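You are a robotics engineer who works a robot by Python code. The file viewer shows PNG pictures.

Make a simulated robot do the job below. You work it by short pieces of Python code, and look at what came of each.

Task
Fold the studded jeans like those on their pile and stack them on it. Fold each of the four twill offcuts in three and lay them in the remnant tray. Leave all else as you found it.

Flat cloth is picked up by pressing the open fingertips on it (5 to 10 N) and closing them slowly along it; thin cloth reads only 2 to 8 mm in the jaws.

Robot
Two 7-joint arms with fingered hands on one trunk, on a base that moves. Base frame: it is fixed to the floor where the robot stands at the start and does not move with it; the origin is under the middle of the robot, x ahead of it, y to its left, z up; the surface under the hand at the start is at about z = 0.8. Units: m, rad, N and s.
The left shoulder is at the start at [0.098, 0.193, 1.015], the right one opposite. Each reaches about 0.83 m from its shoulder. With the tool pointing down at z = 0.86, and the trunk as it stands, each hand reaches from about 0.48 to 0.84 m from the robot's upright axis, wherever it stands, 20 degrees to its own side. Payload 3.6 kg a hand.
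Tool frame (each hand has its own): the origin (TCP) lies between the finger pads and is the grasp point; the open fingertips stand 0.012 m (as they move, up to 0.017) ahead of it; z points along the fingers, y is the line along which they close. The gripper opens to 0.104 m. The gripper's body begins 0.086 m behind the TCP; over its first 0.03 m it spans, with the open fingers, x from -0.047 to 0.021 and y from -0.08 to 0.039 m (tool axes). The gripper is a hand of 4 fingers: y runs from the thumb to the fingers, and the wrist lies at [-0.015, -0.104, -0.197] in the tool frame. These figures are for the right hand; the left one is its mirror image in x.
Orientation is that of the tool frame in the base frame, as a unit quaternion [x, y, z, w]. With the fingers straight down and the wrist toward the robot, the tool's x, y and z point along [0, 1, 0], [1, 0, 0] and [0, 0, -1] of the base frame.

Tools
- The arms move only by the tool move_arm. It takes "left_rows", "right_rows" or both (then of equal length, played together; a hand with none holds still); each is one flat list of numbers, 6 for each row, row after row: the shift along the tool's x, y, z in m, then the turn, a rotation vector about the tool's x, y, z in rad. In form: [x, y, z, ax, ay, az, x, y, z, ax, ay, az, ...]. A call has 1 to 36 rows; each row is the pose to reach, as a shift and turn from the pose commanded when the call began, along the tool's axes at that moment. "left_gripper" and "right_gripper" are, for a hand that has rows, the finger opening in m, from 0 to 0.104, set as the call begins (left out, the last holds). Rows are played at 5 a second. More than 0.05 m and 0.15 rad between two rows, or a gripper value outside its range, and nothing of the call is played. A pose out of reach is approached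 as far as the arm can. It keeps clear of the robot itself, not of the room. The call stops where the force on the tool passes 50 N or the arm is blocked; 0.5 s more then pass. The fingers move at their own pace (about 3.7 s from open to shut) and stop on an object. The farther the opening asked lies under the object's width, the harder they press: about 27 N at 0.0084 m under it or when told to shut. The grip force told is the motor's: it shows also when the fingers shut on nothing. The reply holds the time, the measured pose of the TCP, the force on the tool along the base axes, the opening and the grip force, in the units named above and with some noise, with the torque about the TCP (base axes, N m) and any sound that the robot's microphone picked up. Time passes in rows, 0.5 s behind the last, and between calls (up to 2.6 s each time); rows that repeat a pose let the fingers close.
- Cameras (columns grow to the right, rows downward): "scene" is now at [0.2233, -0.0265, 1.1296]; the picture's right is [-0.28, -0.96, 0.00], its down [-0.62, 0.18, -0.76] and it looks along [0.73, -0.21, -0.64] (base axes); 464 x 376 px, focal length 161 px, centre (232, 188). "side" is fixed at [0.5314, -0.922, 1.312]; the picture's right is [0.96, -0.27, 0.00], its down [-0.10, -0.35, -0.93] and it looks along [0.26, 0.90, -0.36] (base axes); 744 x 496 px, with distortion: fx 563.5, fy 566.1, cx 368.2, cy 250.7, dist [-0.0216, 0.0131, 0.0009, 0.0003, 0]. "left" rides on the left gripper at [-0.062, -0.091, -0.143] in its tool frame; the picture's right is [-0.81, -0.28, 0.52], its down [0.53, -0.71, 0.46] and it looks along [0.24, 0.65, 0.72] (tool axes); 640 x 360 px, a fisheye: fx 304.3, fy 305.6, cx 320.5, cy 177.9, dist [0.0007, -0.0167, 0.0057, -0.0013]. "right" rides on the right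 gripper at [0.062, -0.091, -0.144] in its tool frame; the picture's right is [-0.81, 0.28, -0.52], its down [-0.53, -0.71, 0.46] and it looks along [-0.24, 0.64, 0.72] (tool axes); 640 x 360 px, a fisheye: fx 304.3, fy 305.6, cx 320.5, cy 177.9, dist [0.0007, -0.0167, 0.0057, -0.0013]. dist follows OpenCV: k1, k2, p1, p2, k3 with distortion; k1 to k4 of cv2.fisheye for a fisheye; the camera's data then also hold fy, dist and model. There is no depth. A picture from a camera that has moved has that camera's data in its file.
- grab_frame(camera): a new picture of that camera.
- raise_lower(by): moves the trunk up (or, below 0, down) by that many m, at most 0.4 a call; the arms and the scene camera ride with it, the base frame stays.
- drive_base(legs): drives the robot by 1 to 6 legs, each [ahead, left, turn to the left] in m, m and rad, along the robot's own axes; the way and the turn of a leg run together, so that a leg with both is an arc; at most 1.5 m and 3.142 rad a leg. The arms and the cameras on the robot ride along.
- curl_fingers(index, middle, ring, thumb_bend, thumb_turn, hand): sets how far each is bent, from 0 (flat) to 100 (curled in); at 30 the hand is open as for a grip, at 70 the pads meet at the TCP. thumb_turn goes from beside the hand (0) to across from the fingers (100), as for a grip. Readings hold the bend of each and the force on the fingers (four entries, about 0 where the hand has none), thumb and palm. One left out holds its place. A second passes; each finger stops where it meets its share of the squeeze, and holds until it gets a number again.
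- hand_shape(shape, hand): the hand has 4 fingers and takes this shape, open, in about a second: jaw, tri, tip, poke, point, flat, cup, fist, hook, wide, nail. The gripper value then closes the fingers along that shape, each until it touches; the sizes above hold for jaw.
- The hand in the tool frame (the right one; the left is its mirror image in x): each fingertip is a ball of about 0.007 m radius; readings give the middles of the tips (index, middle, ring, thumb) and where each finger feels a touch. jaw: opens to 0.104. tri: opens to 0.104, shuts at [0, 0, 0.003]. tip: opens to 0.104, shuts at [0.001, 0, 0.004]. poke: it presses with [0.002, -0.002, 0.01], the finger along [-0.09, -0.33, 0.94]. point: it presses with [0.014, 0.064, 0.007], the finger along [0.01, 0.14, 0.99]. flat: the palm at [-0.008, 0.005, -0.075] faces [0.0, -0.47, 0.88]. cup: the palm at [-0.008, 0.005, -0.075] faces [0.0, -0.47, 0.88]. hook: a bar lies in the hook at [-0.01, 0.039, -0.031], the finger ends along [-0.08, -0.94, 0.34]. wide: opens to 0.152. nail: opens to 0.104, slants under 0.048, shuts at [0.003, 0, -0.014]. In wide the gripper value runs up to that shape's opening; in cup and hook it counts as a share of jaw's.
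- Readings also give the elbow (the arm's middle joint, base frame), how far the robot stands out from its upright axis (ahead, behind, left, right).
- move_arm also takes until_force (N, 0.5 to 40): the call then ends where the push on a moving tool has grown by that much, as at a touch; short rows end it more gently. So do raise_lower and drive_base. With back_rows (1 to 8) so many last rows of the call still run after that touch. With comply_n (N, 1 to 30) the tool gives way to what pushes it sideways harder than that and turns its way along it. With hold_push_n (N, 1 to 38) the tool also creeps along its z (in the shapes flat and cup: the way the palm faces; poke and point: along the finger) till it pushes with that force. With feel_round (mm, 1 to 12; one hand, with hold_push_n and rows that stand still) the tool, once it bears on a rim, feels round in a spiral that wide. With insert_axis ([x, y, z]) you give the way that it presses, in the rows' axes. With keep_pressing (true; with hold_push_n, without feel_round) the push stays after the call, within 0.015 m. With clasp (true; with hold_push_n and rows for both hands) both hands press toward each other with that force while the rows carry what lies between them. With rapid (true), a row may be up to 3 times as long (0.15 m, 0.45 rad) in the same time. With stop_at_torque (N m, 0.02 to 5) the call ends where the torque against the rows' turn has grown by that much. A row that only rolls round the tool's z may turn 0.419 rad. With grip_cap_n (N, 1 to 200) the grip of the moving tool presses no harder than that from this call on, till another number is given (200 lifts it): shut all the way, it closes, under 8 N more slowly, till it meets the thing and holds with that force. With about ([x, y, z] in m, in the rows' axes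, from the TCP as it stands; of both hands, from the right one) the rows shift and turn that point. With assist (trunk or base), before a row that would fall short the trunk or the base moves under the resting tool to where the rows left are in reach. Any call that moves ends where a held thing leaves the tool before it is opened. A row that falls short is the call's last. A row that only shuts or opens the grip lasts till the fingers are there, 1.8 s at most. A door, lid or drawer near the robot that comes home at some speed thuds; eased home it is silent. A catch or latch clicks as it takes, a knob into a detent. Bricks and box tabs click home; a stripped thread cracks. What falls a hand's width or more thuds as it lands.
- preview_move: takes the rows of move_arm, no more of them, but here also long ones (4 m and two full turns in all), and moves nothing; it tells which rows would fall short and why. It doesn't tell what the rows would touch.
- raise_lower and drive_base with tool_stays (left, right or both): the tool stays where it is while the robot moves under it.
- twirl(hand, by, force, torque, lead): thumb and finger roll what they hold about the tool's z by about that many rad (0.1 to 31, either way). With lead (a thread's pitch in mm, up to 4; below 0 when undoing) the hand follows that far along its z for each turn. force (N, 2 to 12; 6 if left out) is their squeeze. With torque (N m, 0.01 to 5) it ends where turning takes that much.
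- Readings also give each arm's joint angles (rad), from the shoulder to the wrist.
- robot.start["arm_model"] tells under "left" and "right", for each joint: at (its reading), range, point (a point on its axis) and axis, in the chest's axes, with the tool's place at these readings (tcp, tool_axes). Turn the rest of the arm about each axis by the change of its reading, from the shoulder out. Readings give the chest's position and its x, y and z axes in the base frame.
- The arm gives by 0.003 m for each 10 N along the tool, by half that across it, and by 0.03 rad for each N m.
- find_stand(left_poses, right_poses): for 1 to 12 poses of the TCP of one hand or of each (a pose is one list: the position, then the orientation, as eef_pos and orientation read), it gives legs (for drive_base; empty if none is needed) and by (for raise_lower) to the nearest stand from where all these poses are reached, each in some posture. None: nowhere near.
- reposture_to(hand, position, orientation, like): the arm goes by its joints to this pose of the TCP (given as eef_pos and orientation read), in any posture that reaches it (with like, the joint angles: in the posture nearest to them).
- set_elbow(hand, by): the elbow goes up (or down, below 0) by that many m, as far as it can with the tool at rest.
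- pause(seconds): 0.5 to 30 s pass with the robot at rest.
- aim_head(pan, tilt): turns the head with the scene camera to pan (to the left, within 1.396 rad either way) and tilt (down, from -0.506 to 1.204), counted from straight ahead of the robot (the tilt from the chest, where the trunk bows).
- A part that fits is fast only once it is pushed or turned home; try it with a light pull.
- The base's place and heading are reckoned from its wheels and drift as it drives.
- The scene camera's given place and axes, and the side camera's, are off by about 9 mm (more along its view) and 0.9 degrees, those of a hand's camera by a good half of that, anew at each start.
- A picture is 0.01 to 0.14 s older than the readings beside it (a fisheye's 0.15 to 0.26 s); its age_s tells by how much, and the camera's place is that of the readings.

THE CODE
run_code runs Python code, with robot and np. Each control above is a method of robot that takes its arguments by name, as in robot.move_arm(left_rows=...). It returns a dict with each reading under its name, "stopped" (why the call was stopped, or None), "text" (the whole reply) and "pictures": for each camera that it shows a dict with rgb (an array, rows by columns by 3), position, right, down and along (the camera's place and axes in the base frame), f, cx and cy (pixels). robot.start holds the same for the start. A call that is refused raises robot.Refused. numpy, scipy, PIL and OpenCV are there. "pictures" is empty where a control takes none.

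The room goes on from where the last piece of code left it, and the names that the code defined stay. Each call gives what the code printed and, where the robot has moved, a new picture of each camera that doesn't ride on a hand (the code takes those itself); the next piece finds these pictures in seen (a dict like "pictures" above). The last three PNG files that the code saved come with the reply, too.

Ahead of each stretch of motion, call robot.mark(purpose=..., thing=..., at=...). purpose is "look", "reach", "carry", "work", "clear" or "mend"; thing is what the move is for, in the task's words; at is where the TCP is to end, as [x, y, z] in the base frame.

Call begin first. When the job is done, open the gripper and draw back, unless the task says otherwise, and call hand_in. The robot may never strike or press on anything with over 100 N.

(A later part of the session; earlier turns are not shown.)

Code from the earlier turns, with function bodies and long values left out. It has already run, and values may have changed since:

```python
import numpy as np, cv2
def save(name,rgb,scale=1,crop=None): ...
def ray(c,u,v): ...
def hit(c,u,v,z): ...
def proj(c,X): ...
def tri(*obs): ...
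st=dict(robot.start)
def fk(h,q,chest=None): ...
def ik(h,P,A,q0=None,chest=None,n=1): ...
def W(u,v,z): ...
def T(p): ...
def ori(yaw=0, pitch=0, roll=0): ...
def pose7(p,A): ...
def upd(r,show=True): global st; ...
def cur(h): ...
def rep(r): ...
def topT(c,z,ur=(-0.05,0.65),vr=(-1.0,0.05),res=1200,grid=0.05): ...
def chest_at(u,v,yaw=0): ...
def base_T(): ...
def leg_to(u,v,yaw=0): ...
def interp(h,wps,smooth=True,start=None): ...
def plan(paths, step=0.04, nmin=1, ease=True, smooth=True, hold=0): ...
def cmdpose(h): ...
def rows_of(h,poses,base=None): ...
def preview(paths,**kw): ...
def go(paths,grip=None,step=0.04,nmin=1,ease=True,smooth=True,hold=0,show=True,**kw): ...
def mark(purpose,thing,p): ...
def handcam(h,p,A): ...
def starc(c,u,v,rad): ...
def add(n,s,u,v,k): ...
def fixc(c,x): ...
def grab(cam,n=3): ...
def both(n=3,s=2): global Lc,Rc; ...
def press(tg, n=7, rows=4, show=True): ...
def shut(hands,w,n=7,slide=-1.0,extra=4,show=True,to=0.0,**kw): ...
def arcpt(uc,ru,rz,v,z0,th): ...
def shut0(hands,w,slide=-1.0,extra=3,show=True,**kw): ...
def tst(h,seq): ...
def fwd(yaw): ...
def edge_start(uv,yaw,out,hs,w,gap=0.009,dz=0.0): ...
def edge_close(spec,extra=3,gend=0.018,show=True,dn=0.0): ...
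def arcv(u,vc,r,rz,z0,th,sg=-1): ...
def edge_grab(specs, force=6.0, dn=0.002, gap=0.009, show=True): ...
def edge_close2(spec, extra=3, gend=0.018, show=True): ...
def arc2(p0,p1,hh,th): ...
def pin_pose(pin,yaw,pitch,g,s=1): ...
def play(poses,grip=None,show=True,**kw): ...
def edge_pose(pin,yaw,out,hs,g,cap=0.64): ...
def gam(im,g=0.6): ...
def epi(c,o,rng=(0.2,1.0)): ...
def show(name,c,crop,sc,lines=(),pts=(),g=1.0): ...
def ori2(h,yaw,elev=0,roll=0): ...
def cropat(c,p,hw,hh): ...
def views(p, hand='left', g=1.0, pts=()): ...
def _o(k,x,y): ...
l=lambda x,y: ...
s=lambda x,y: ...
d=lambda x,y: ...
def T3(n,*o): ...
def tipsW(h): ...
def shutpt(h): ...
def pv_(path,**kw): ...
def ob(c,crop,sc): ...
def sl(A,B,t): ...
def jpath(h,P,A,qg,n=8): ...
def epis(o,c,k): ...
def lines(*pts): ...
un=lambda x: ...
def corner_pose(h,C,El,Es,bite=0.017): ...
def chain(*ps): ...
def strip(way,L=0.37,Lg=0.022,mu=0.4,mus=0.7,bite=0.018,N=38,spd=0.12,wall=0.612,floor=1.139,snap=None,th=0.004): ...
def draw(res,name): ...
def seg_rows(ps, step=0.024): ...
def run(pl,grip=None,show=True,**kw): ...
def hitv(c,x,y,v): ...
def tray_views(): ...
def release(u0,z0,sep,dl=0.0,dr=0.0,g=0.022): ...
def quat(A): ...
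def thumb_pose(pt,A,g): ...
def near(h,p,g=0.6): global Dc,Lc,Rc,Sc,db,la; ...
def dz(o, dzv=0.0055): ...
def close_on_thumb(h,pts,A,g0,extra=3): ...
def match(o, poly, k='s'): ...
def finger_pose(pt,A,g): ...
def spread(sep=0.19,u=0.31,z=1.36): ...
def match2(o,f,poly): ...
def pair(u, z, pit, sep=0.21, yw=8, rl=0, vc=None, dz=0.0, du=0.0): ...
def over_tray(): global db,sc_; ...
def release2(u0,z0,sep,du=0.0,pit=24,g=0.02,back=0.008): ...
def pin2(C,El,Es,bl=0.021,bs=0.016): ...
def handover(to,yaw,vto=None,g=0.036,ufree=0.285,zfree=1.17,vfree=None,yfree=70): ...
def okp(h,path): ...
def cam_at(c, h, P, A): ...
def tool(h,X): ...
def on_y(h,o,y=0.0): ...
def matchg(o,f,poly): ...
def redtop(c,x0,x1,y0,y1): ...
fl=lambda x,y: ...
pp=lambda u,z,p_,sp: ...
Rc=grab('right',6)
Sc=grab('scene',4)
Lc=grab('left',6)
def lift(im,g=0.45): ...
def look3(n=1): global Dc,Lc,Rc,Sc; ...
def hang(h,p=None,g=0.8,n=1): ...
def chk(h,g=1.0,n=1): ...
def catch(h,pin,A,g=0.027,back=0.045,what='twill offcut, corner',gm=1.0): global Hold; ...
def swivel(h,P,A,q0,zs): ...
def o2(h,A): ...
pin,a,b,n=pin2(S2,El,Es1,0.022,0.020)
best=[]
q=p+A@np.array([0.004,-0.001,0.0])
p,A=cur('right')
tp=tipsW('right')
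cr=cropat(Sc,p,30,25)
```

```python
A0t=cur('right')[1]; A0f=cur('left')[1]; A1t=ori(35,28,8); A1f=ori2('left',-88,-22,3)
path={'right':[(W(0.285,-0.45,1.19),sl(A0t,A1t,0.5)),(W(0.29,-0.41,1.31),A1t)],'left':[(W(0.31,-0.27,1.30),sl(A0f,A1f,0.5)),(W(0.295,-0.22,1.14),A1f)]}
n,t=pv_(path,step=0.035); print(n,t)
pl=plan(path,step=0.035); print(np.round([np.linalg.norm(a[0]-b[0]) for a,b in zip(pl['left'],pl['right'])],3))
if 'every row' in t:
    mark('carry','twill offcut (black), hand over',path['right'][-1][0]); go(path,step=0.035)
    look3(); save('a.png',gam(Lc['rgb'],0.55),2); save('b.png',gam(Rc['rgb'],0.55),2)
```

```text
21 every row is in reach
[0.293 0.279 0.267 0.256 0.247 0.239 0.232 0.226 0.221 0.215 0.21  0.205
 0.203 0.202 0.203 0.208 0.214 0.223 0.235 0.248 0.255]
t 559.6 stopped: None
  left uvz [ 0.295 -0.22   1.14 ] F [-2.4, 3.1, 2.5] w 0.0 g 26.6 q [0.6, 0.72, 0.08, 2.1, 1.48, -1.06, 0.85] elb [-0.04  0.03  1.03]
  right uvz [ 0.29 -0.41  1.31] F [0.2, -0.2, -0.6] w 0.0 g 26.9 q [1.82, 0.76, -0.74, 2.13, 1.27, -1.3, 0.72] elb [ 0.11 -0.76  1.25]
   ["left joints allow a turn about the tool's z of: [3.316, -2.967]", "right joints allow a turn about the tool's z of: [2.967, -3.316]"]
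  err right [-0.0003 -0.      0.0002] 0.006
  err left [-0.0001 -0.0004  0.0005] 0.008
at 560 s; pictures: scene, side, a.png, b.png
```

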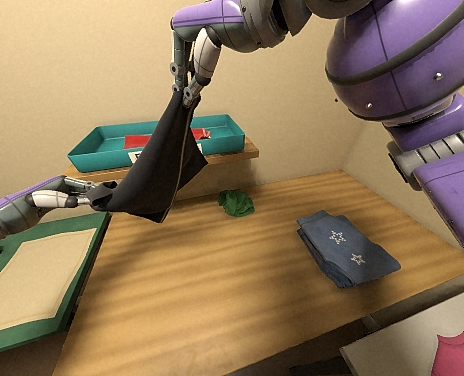

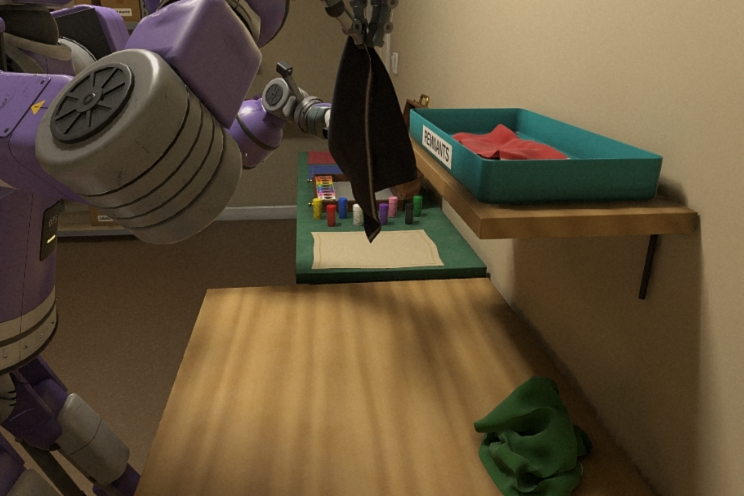

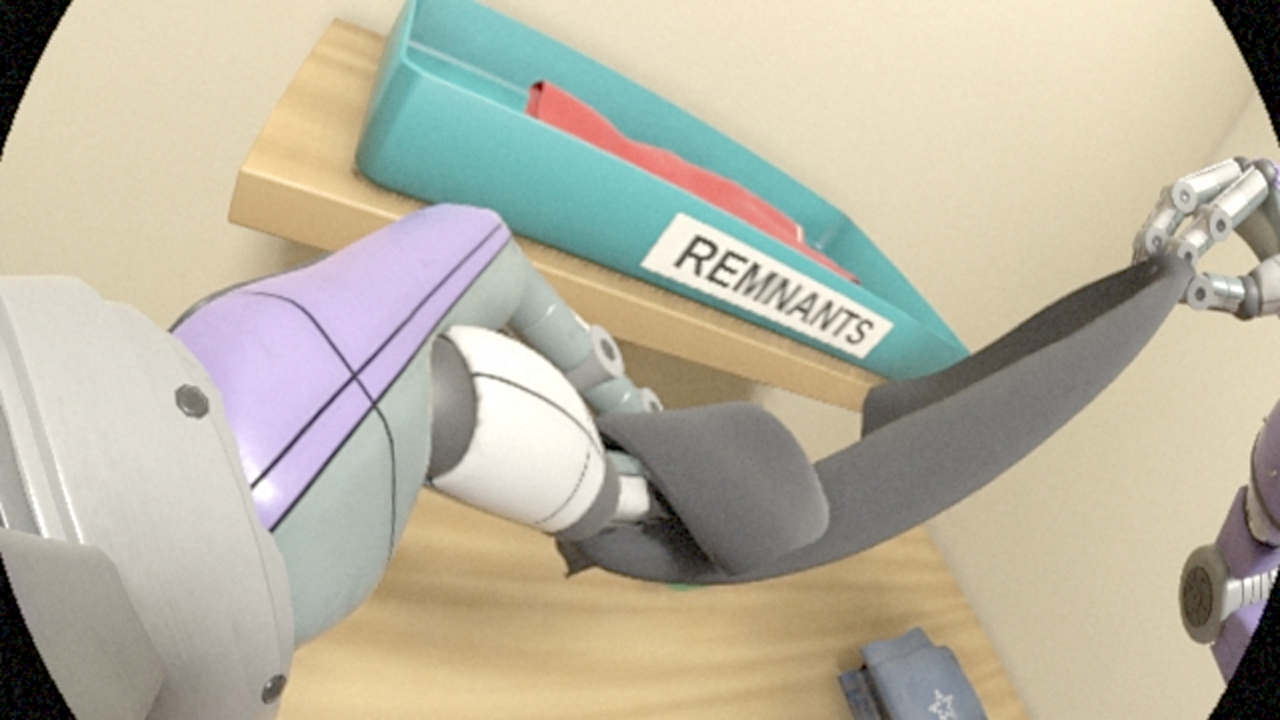

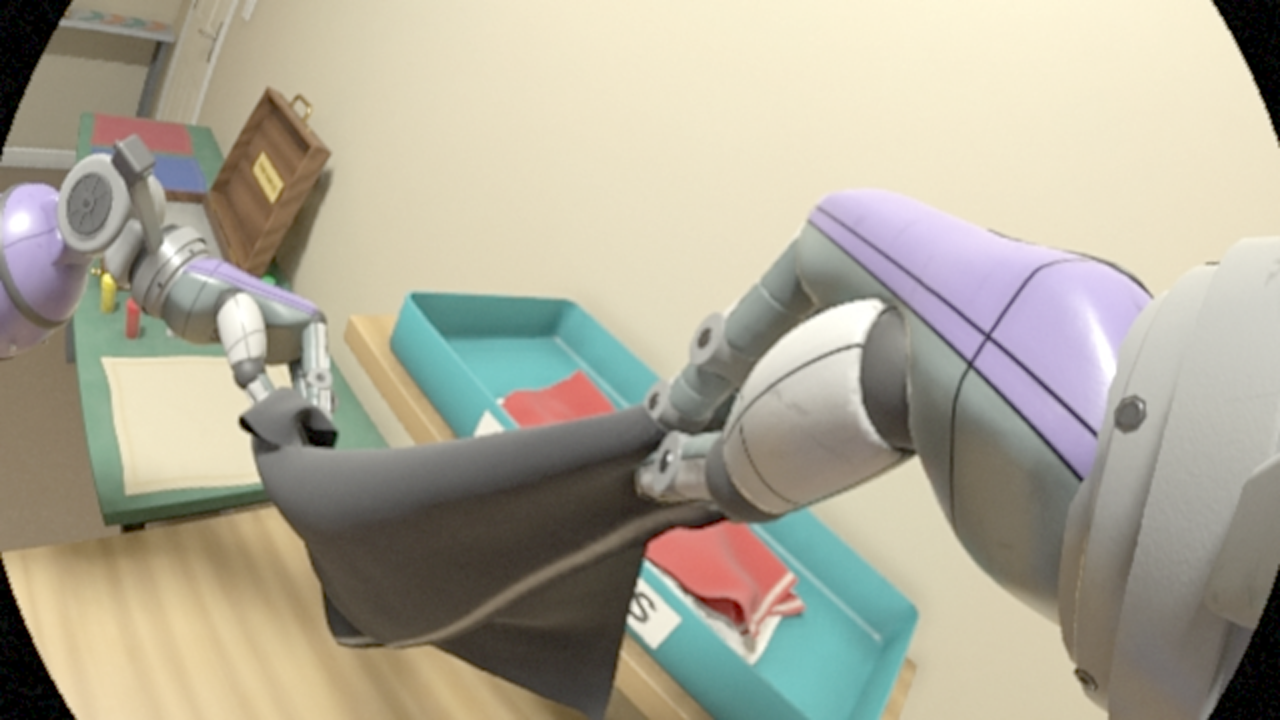

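```python
p,A=cur('left'); AL1=ori2('left',-84,-18,5)
path={'left':[(W(0.293,-0.20,1.145),A),(W(0.285,-0.195,1.135),sl(A,AL1,0.5)),(W(0.28,-0.235,1.11),AL1)]}
n,t=pv_(path,step=0.02); print(n,t)
if 'every row' in t:
    mark('clear','twill offcut (black)',W(0.28,-0.235,1.11))
    run({'left':[(p,A)]*4},grip={'left':0.036},show=False)
    go(path,step=0.02)
```

```text
5 every row is in reach
t 564.2 stopped: None
  left uvz [ 0.279 -0.235  1.11 ] F [-2.8, 3.7, 2.8] w 0.0371 g 0.1 q [0.41, 0.63, 0.12, 2.19, 1.39, -0.93, 0.81] elb [-0.08  0.01  1.  ]
  right uvz [ 0.29 -0.41  1.31] F [0.2, -0.2, -0.6] w 0.0 g 27.0 q [1.82, 0.76, -0.74, 2.13, 1.27, -1.3, 0.72] elb [ 0.11 -0.76  1.24]
   ["left joints allow a turn about the tool's z of: [3.491, -2.967]"]
  err left [-0.0007 -0.0003  0.    ] 0.007
at 564 s; pictures: scene, side
```

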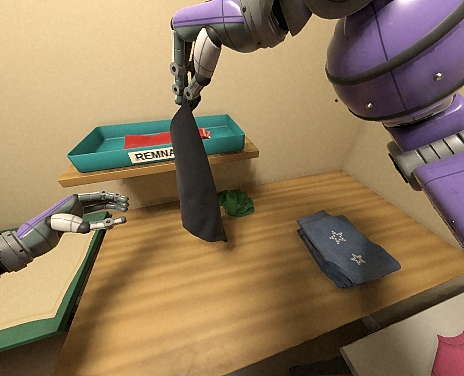

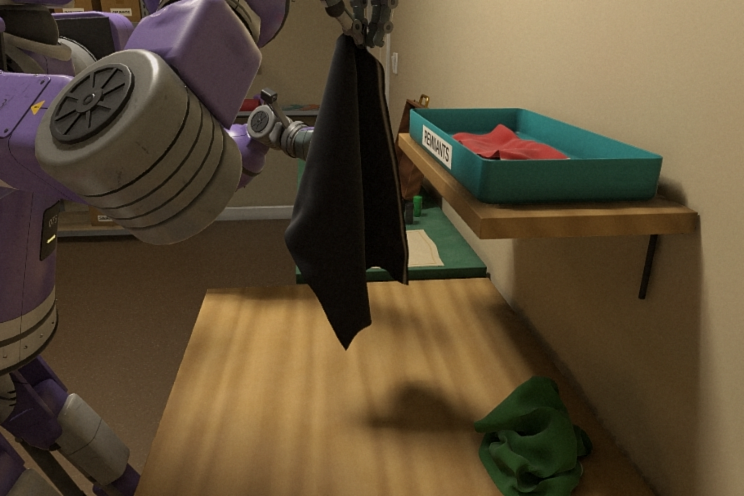

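```python
hang('right',g=0.5,n=2)
```

```text
at 567 s; pictures: a.png, b.png, c.png
```

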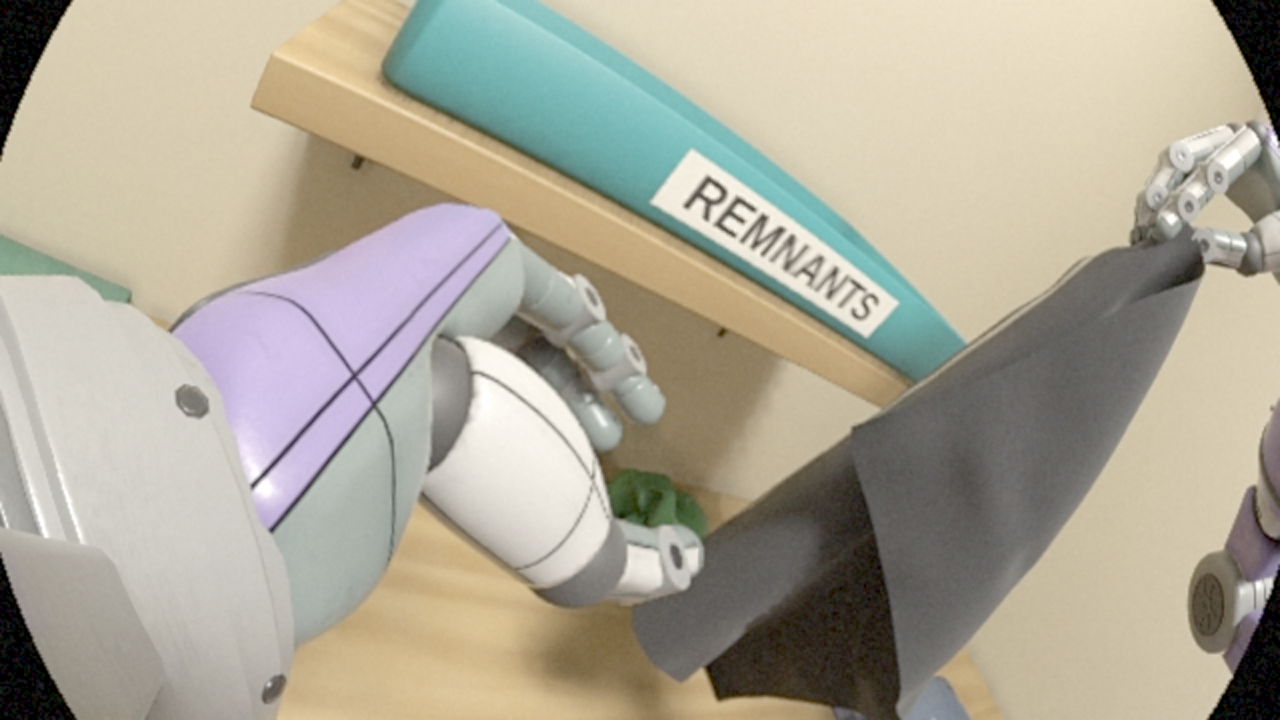

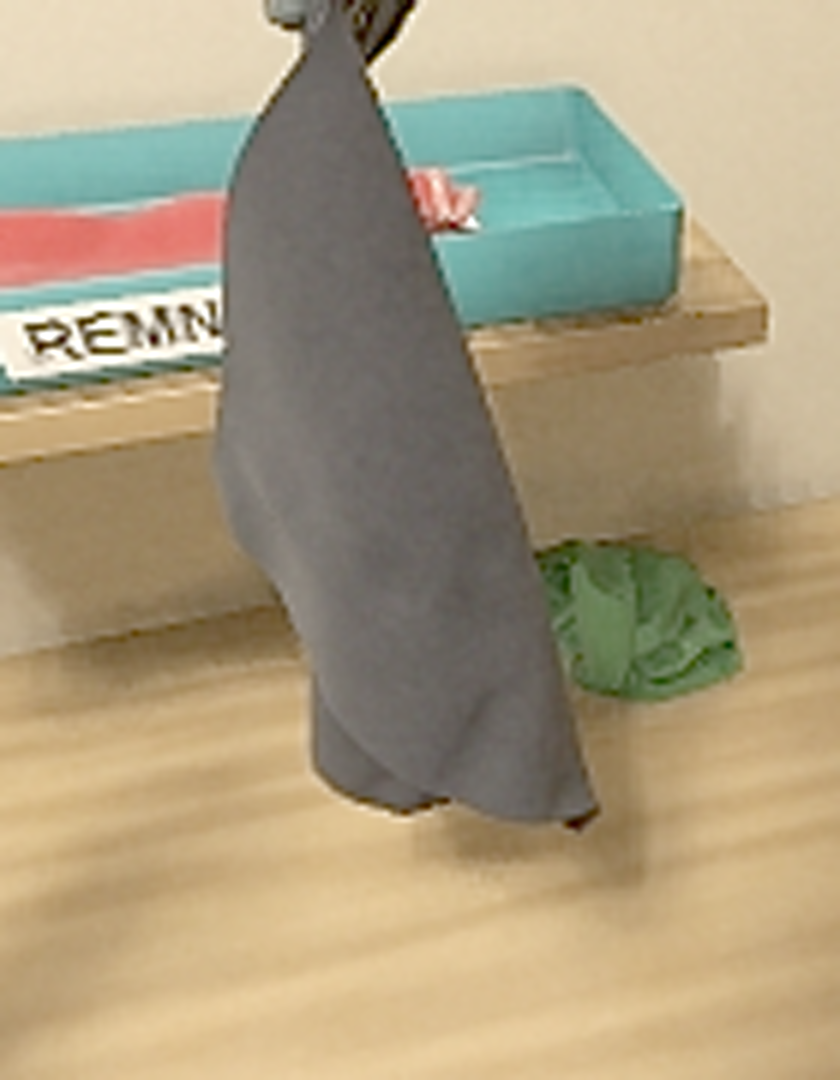

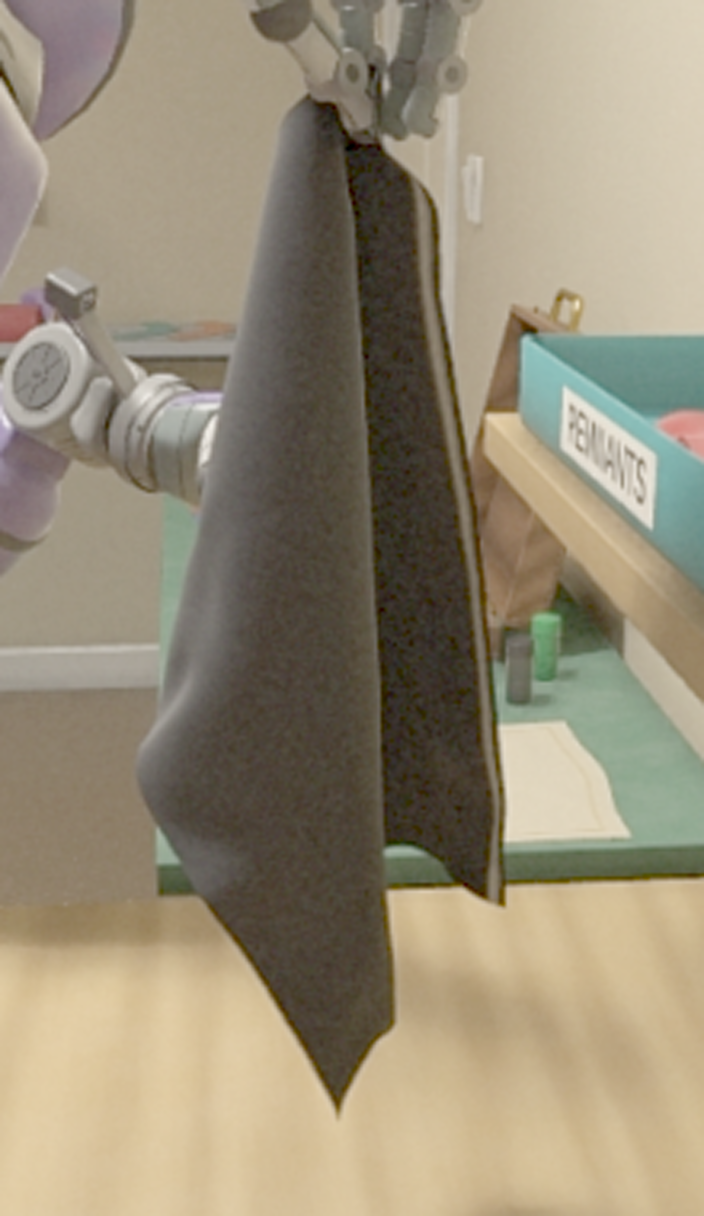

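```python
P2=T3('P2',l(852,428),s(215,462))
for q in [(865,500),(885,580),(898,680)]:
    match(l(*q),[(215,462),(238,545),(275,585),(315,670),(350,745),(440,798),(590,810)])
match(l(1000,320),[(215,462),(228,300),(232,190),(300,60)])
lines((852,428),(865,500),(885,580),(898,680))
```

```text
P2 [ 0.309 -0.339  1.143] [0.0073, 0.0073]
[ 0.28  -0.348  1.122] 0.0 [259. 568.]
[ 0.25  -0.36   1.107] 0.0001 [303. 646.]
[ 0.212 -0.377  1.083] 0.0 [373. 758.]
[ 0.302 -0.359  1.213] 0.0001 [227. 314.]
at 567 s; pictures: b.png, c.png
```

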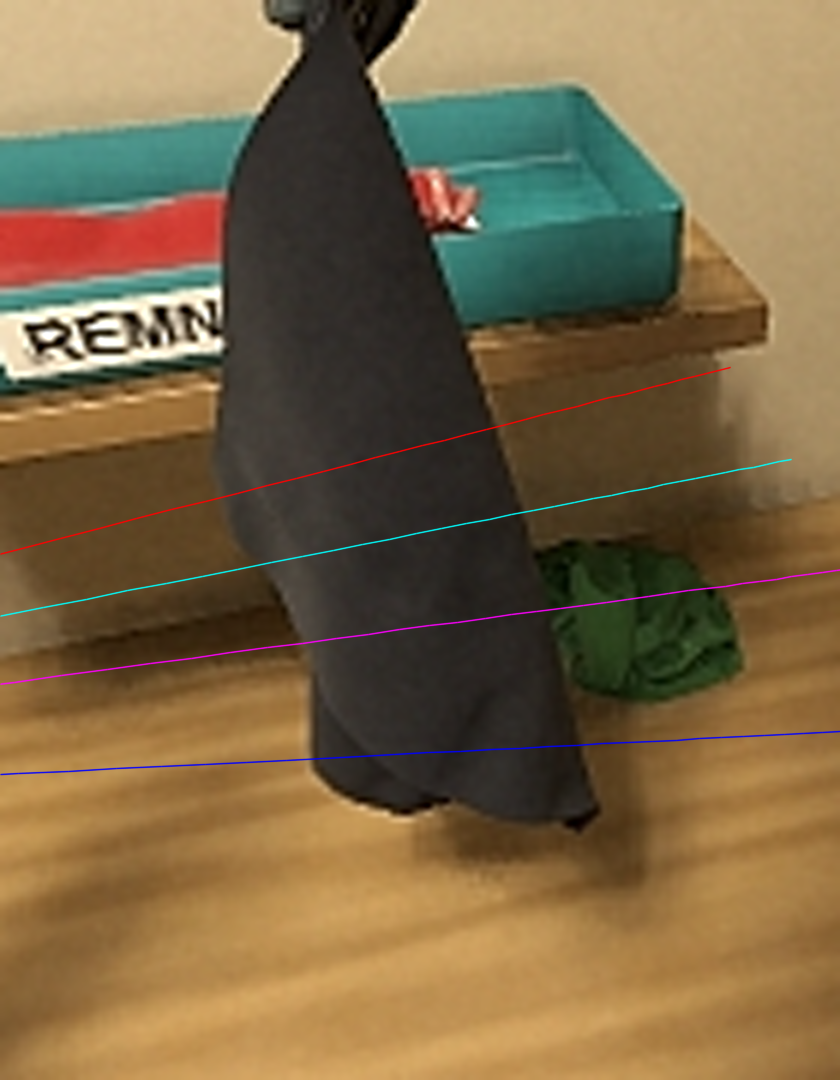

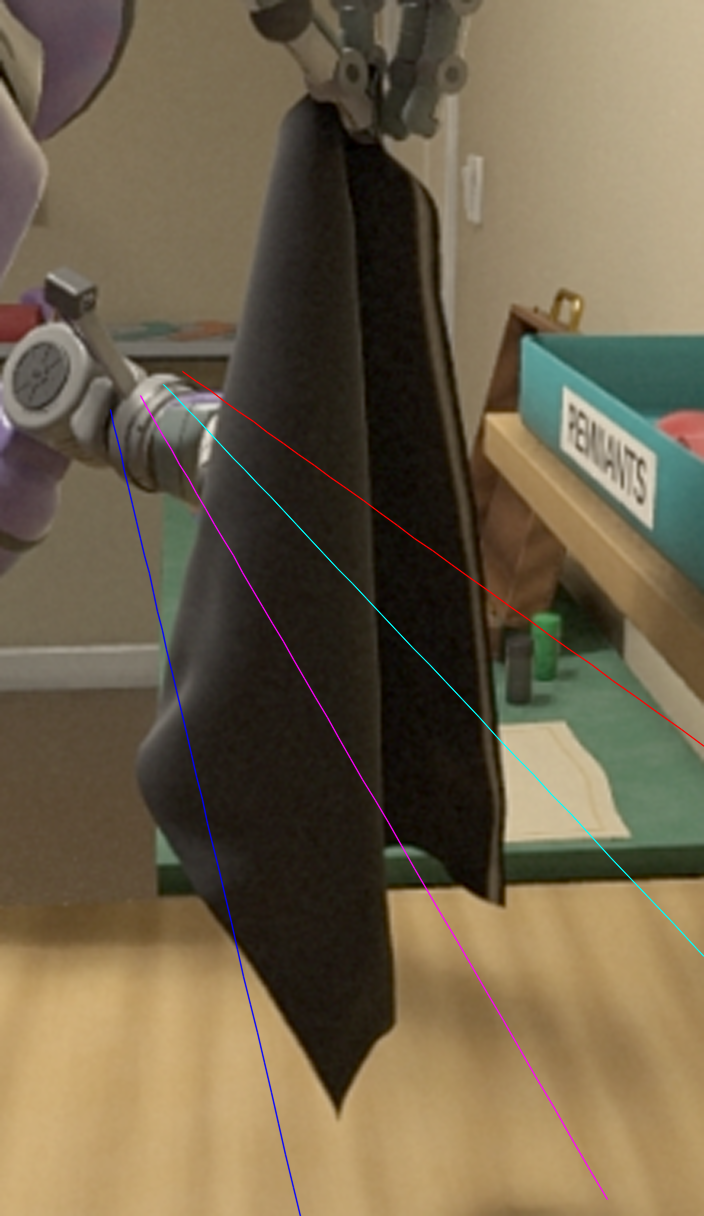

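```python
path={'right':[(W(0.33,-0.405,1.305),ori(97,28,8))],'left':[(W(0.275,-0.27,1.135),ori2('left',-92,-18,5))]}
n,t=pv_(path,step=0.03,nmin=12); print(n,t)
if 'every row' in t:
    mark('reach','twill offcut (black), second corner',path['left'][-1][0]); go(path,step=0.03,nmin=12)
```

```text
12 every row is in reach
t 572.2 stopped: None
  left uvz [ 0.275 -0.27   1.135] F [-2.5, 3.6, 2.9] w 0.0371 g 0.1 q [0.56, 0.62, 0.02, 2.17, 1.44, -1.01, 0.83] elb [-0.05  0.    1.01]
  right uvz [ 0.329 -0.405  1.306] F [0.3, -0.3, -0.8] w 0.0 g 27.5 q [1.86, 0.35, -0.64, 1.03, 2.07, -1.72, -0.72] elb [ 0.17 -0.65  1.25]
   ["left joints allow a turn about the tool's z of: [3.491, -2.967]", "right joints allow a turn about the tool's z of: [3.142, -0.349]"]
  err right [-0.0005  0.0002  0.0007] 0.006
  err left [ 0.0003 -0.0002  0.0004] 0.005
at 572 s; pictures: scene, side
```

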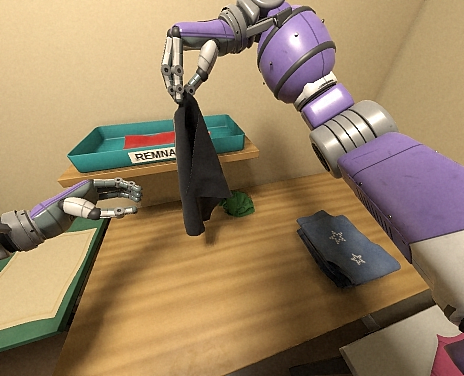

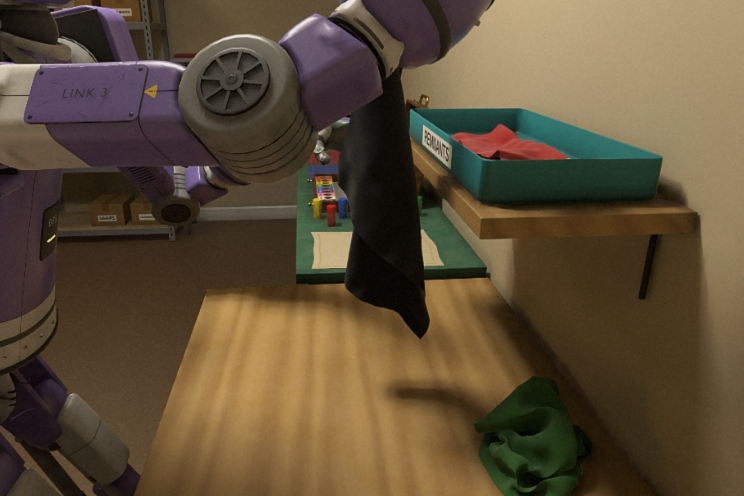

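```python
hang('right',g=0.5,n=2)
```

```text
at 574 s; pictures: a.png, b.png, c.png
```

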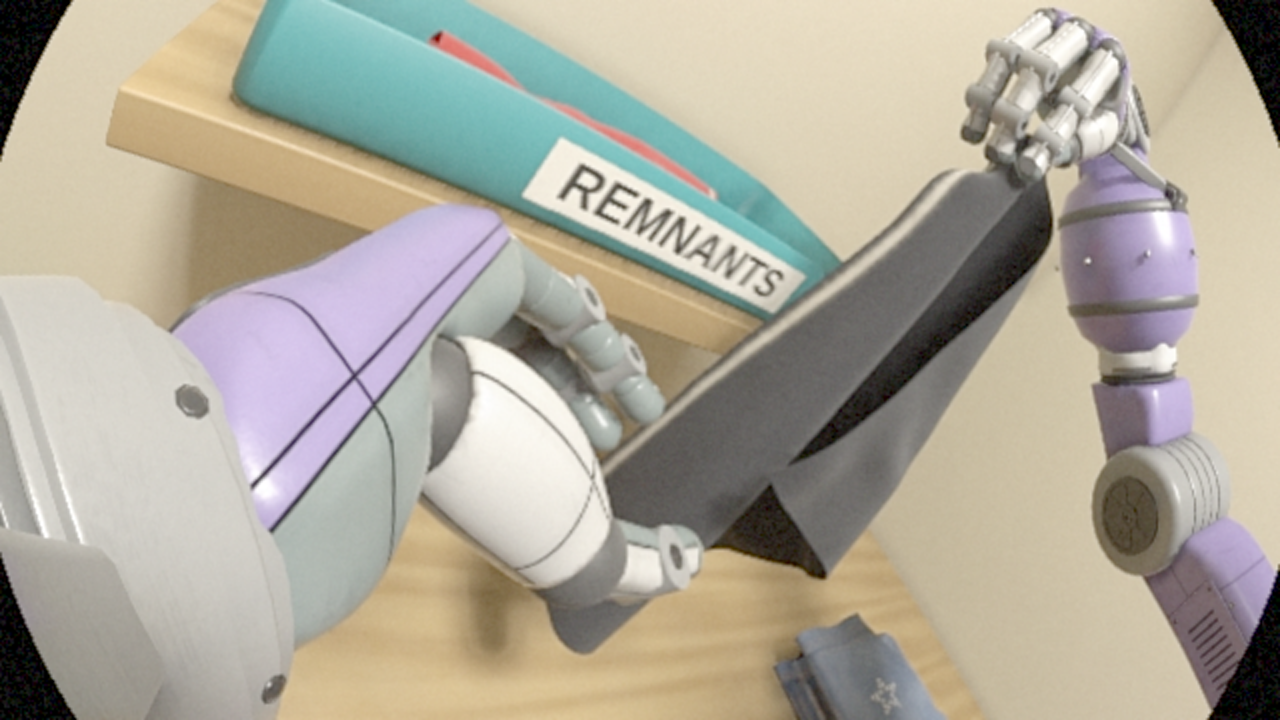

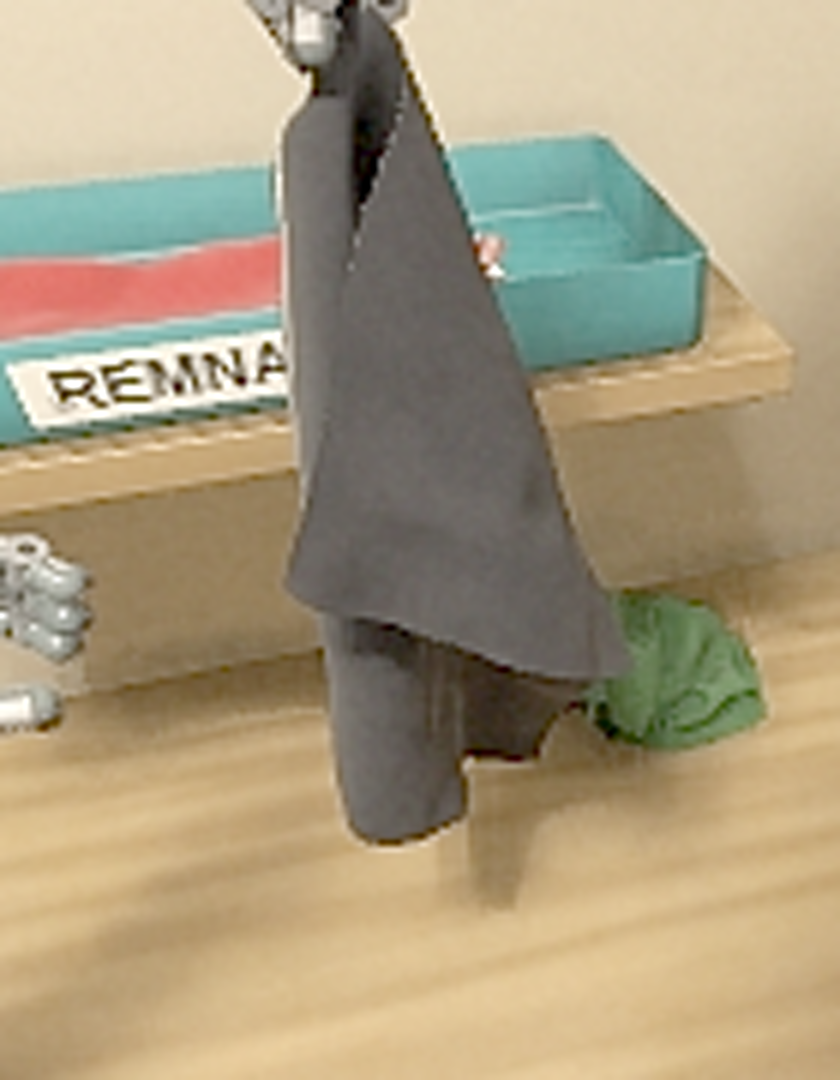

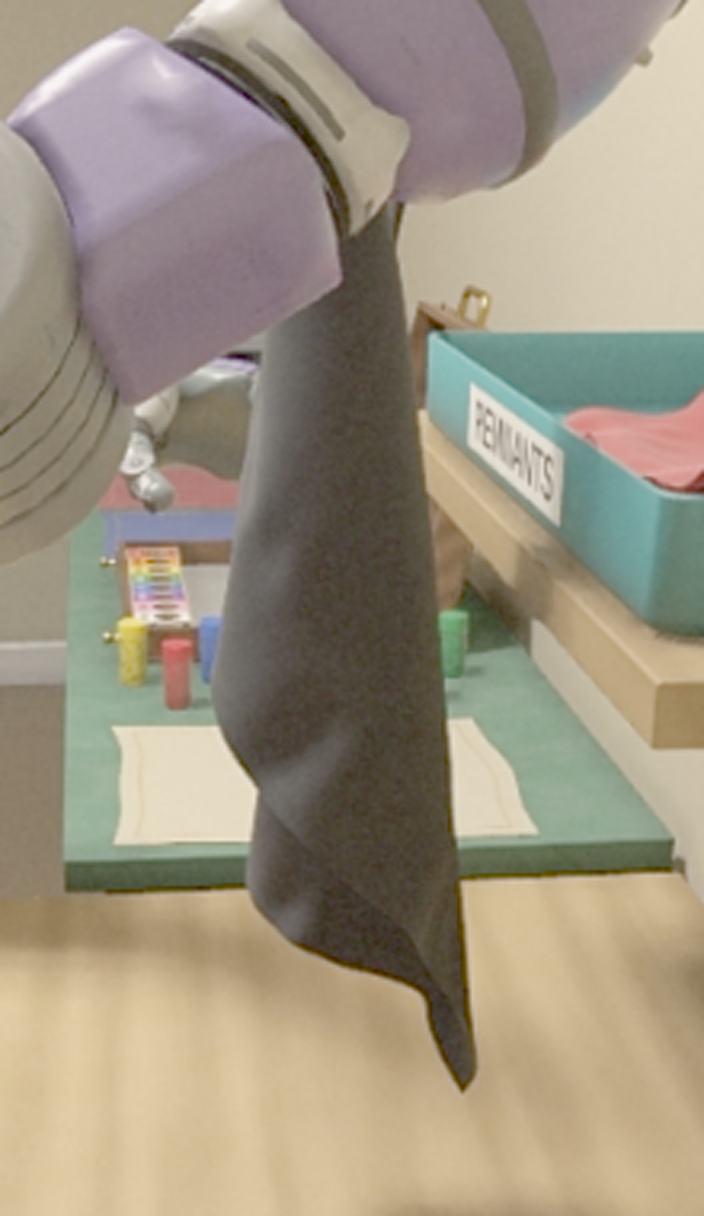

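```python
P2=T3('P2',l(768,478),s(288,587))
El=match(s(380,622),[(768,478),(795,525),(825,575)],'l'); match(s(480,655),[(768,478),(795,525),(825,575)],'l')
Es=match(s(312,490),[(768,478),(790,466),(840,435),(900,385)],'l'); match(s(335,350),[(790,466),(840,435),(900,385),(1000,290)],'l')
print('fold behind'); match(s(320,610),[(640,605),(720,540),(790,465),(900,340),(1000,215)],'l'); match(s(345,810),[(560,640),(585,652),(640,605),(720,540)],'l')
pin,a,b,n=pin2(P2,El,Es,0.022,0.020)
views(P2,hand='left',g=0.5,pts=[P2,El,Es,pin])
```

```text
P2 [ 0.286 -0.352  1.129] [0.0008, 0.0008]
[ 0.276 -0.382  1.113] 0.0 [792. 519.]
[ 0.266 -0.417  1.096] 0.0001 [814. 557.]
[ 0.284 -0.369  1.172] 0.0 [863. 416.]
[ 0.289 -0.387  1.22 ] 0.0001 [954. 333.]
fold behind
[ 0.285 -0.361  1.117] 0.0001 [760. 497.]
[ 0.276 -0.348  1.008] 0.0 [604. 636.]
long [-0.27 -0.85 -0.45] short [-0.03 -0.39  0.92] n [ 0.96 -0.26 -0.08] pin [ 0.28  -0.377  1.141]
at 574 s; pictures: a.png, b.png, c.png
```

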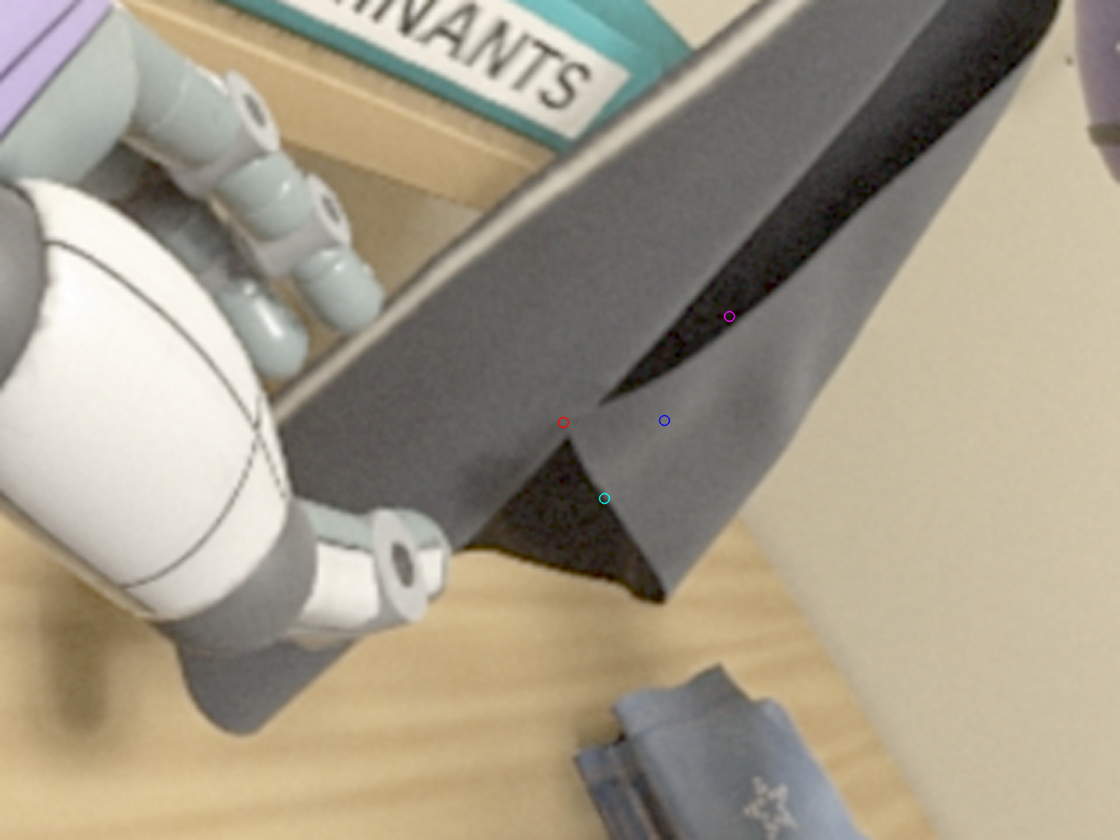

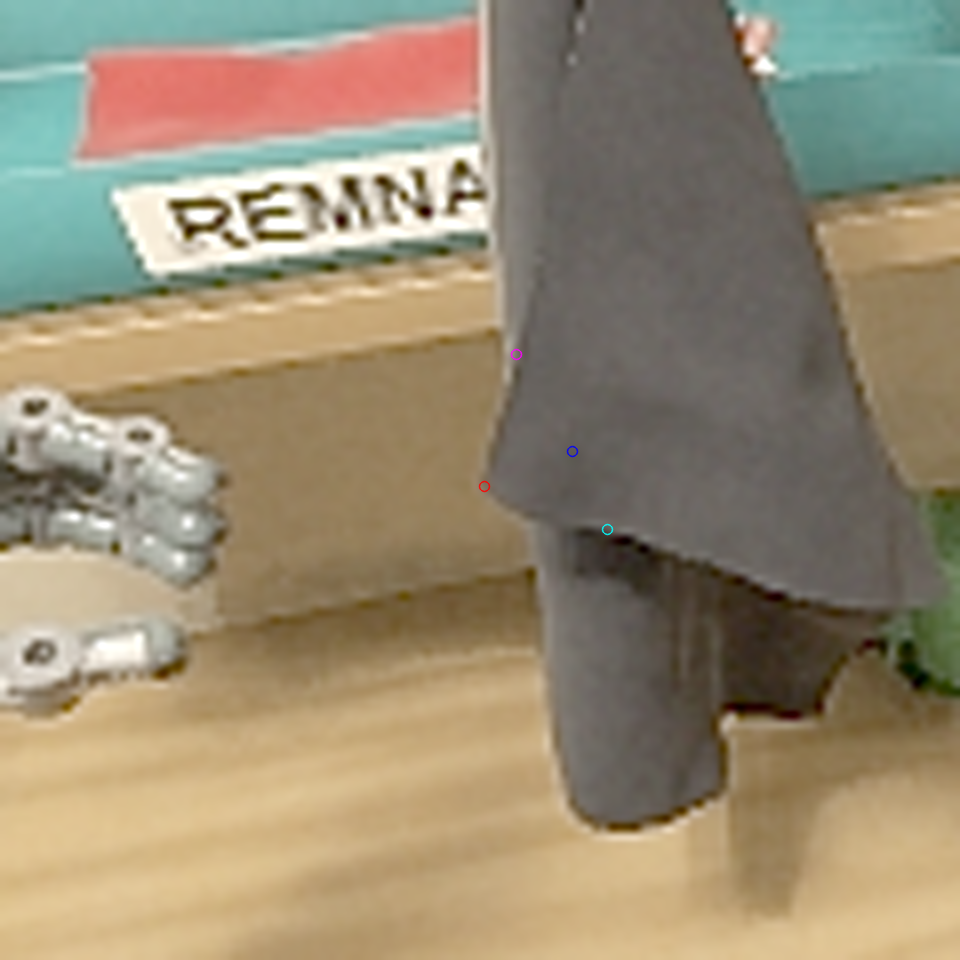

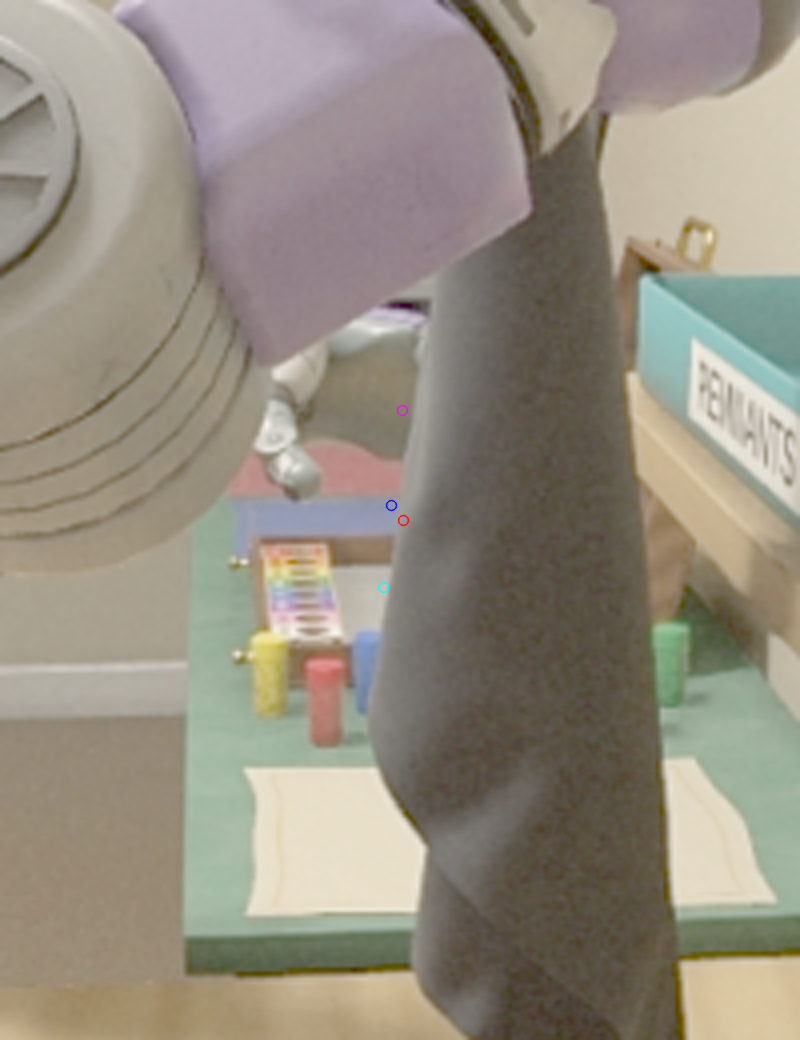

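```python
A=ori2('left',-104,-24,-3); print(A[:,1]@n,A[:,2]@a)
catch('left',W(0.2825,-0.376,1.141)-A[:,1]*0.005,A,g=0.025,what='twill offcut (black), second corner',gm=0.5)
```

```text
0.9986648219436812 0.9972694014139796
every row is in reach
t 578.2 stopped: None
  left uvz [ 0.278 -0.372  1.142] F [-1.9, 2.8, 3.0] w 0.025 g 0.0 q [0.92, 0.52, -0.34, 2.1, 1.28, -1.16, 1.06] elb [ 0.04 -0.03  1.03]
  right uvz [ 0.329 -0.404  1.305] F [0.4, -0.3, -0.8] w 0.0 g 26.9 q [1.86, 0.35, -0.64, 1.04, 2.07, -1.72, -0.72] elb [ 0.17 -0.65  1.25]
   ["left joints allow a turn about the tool's z of: [3.491, -2.793]"]
  err left [-0.0004 -0.0002 -0.0002] 0.008
at 579 s; pictures: scene, side, a.png, b.png, c.png
```

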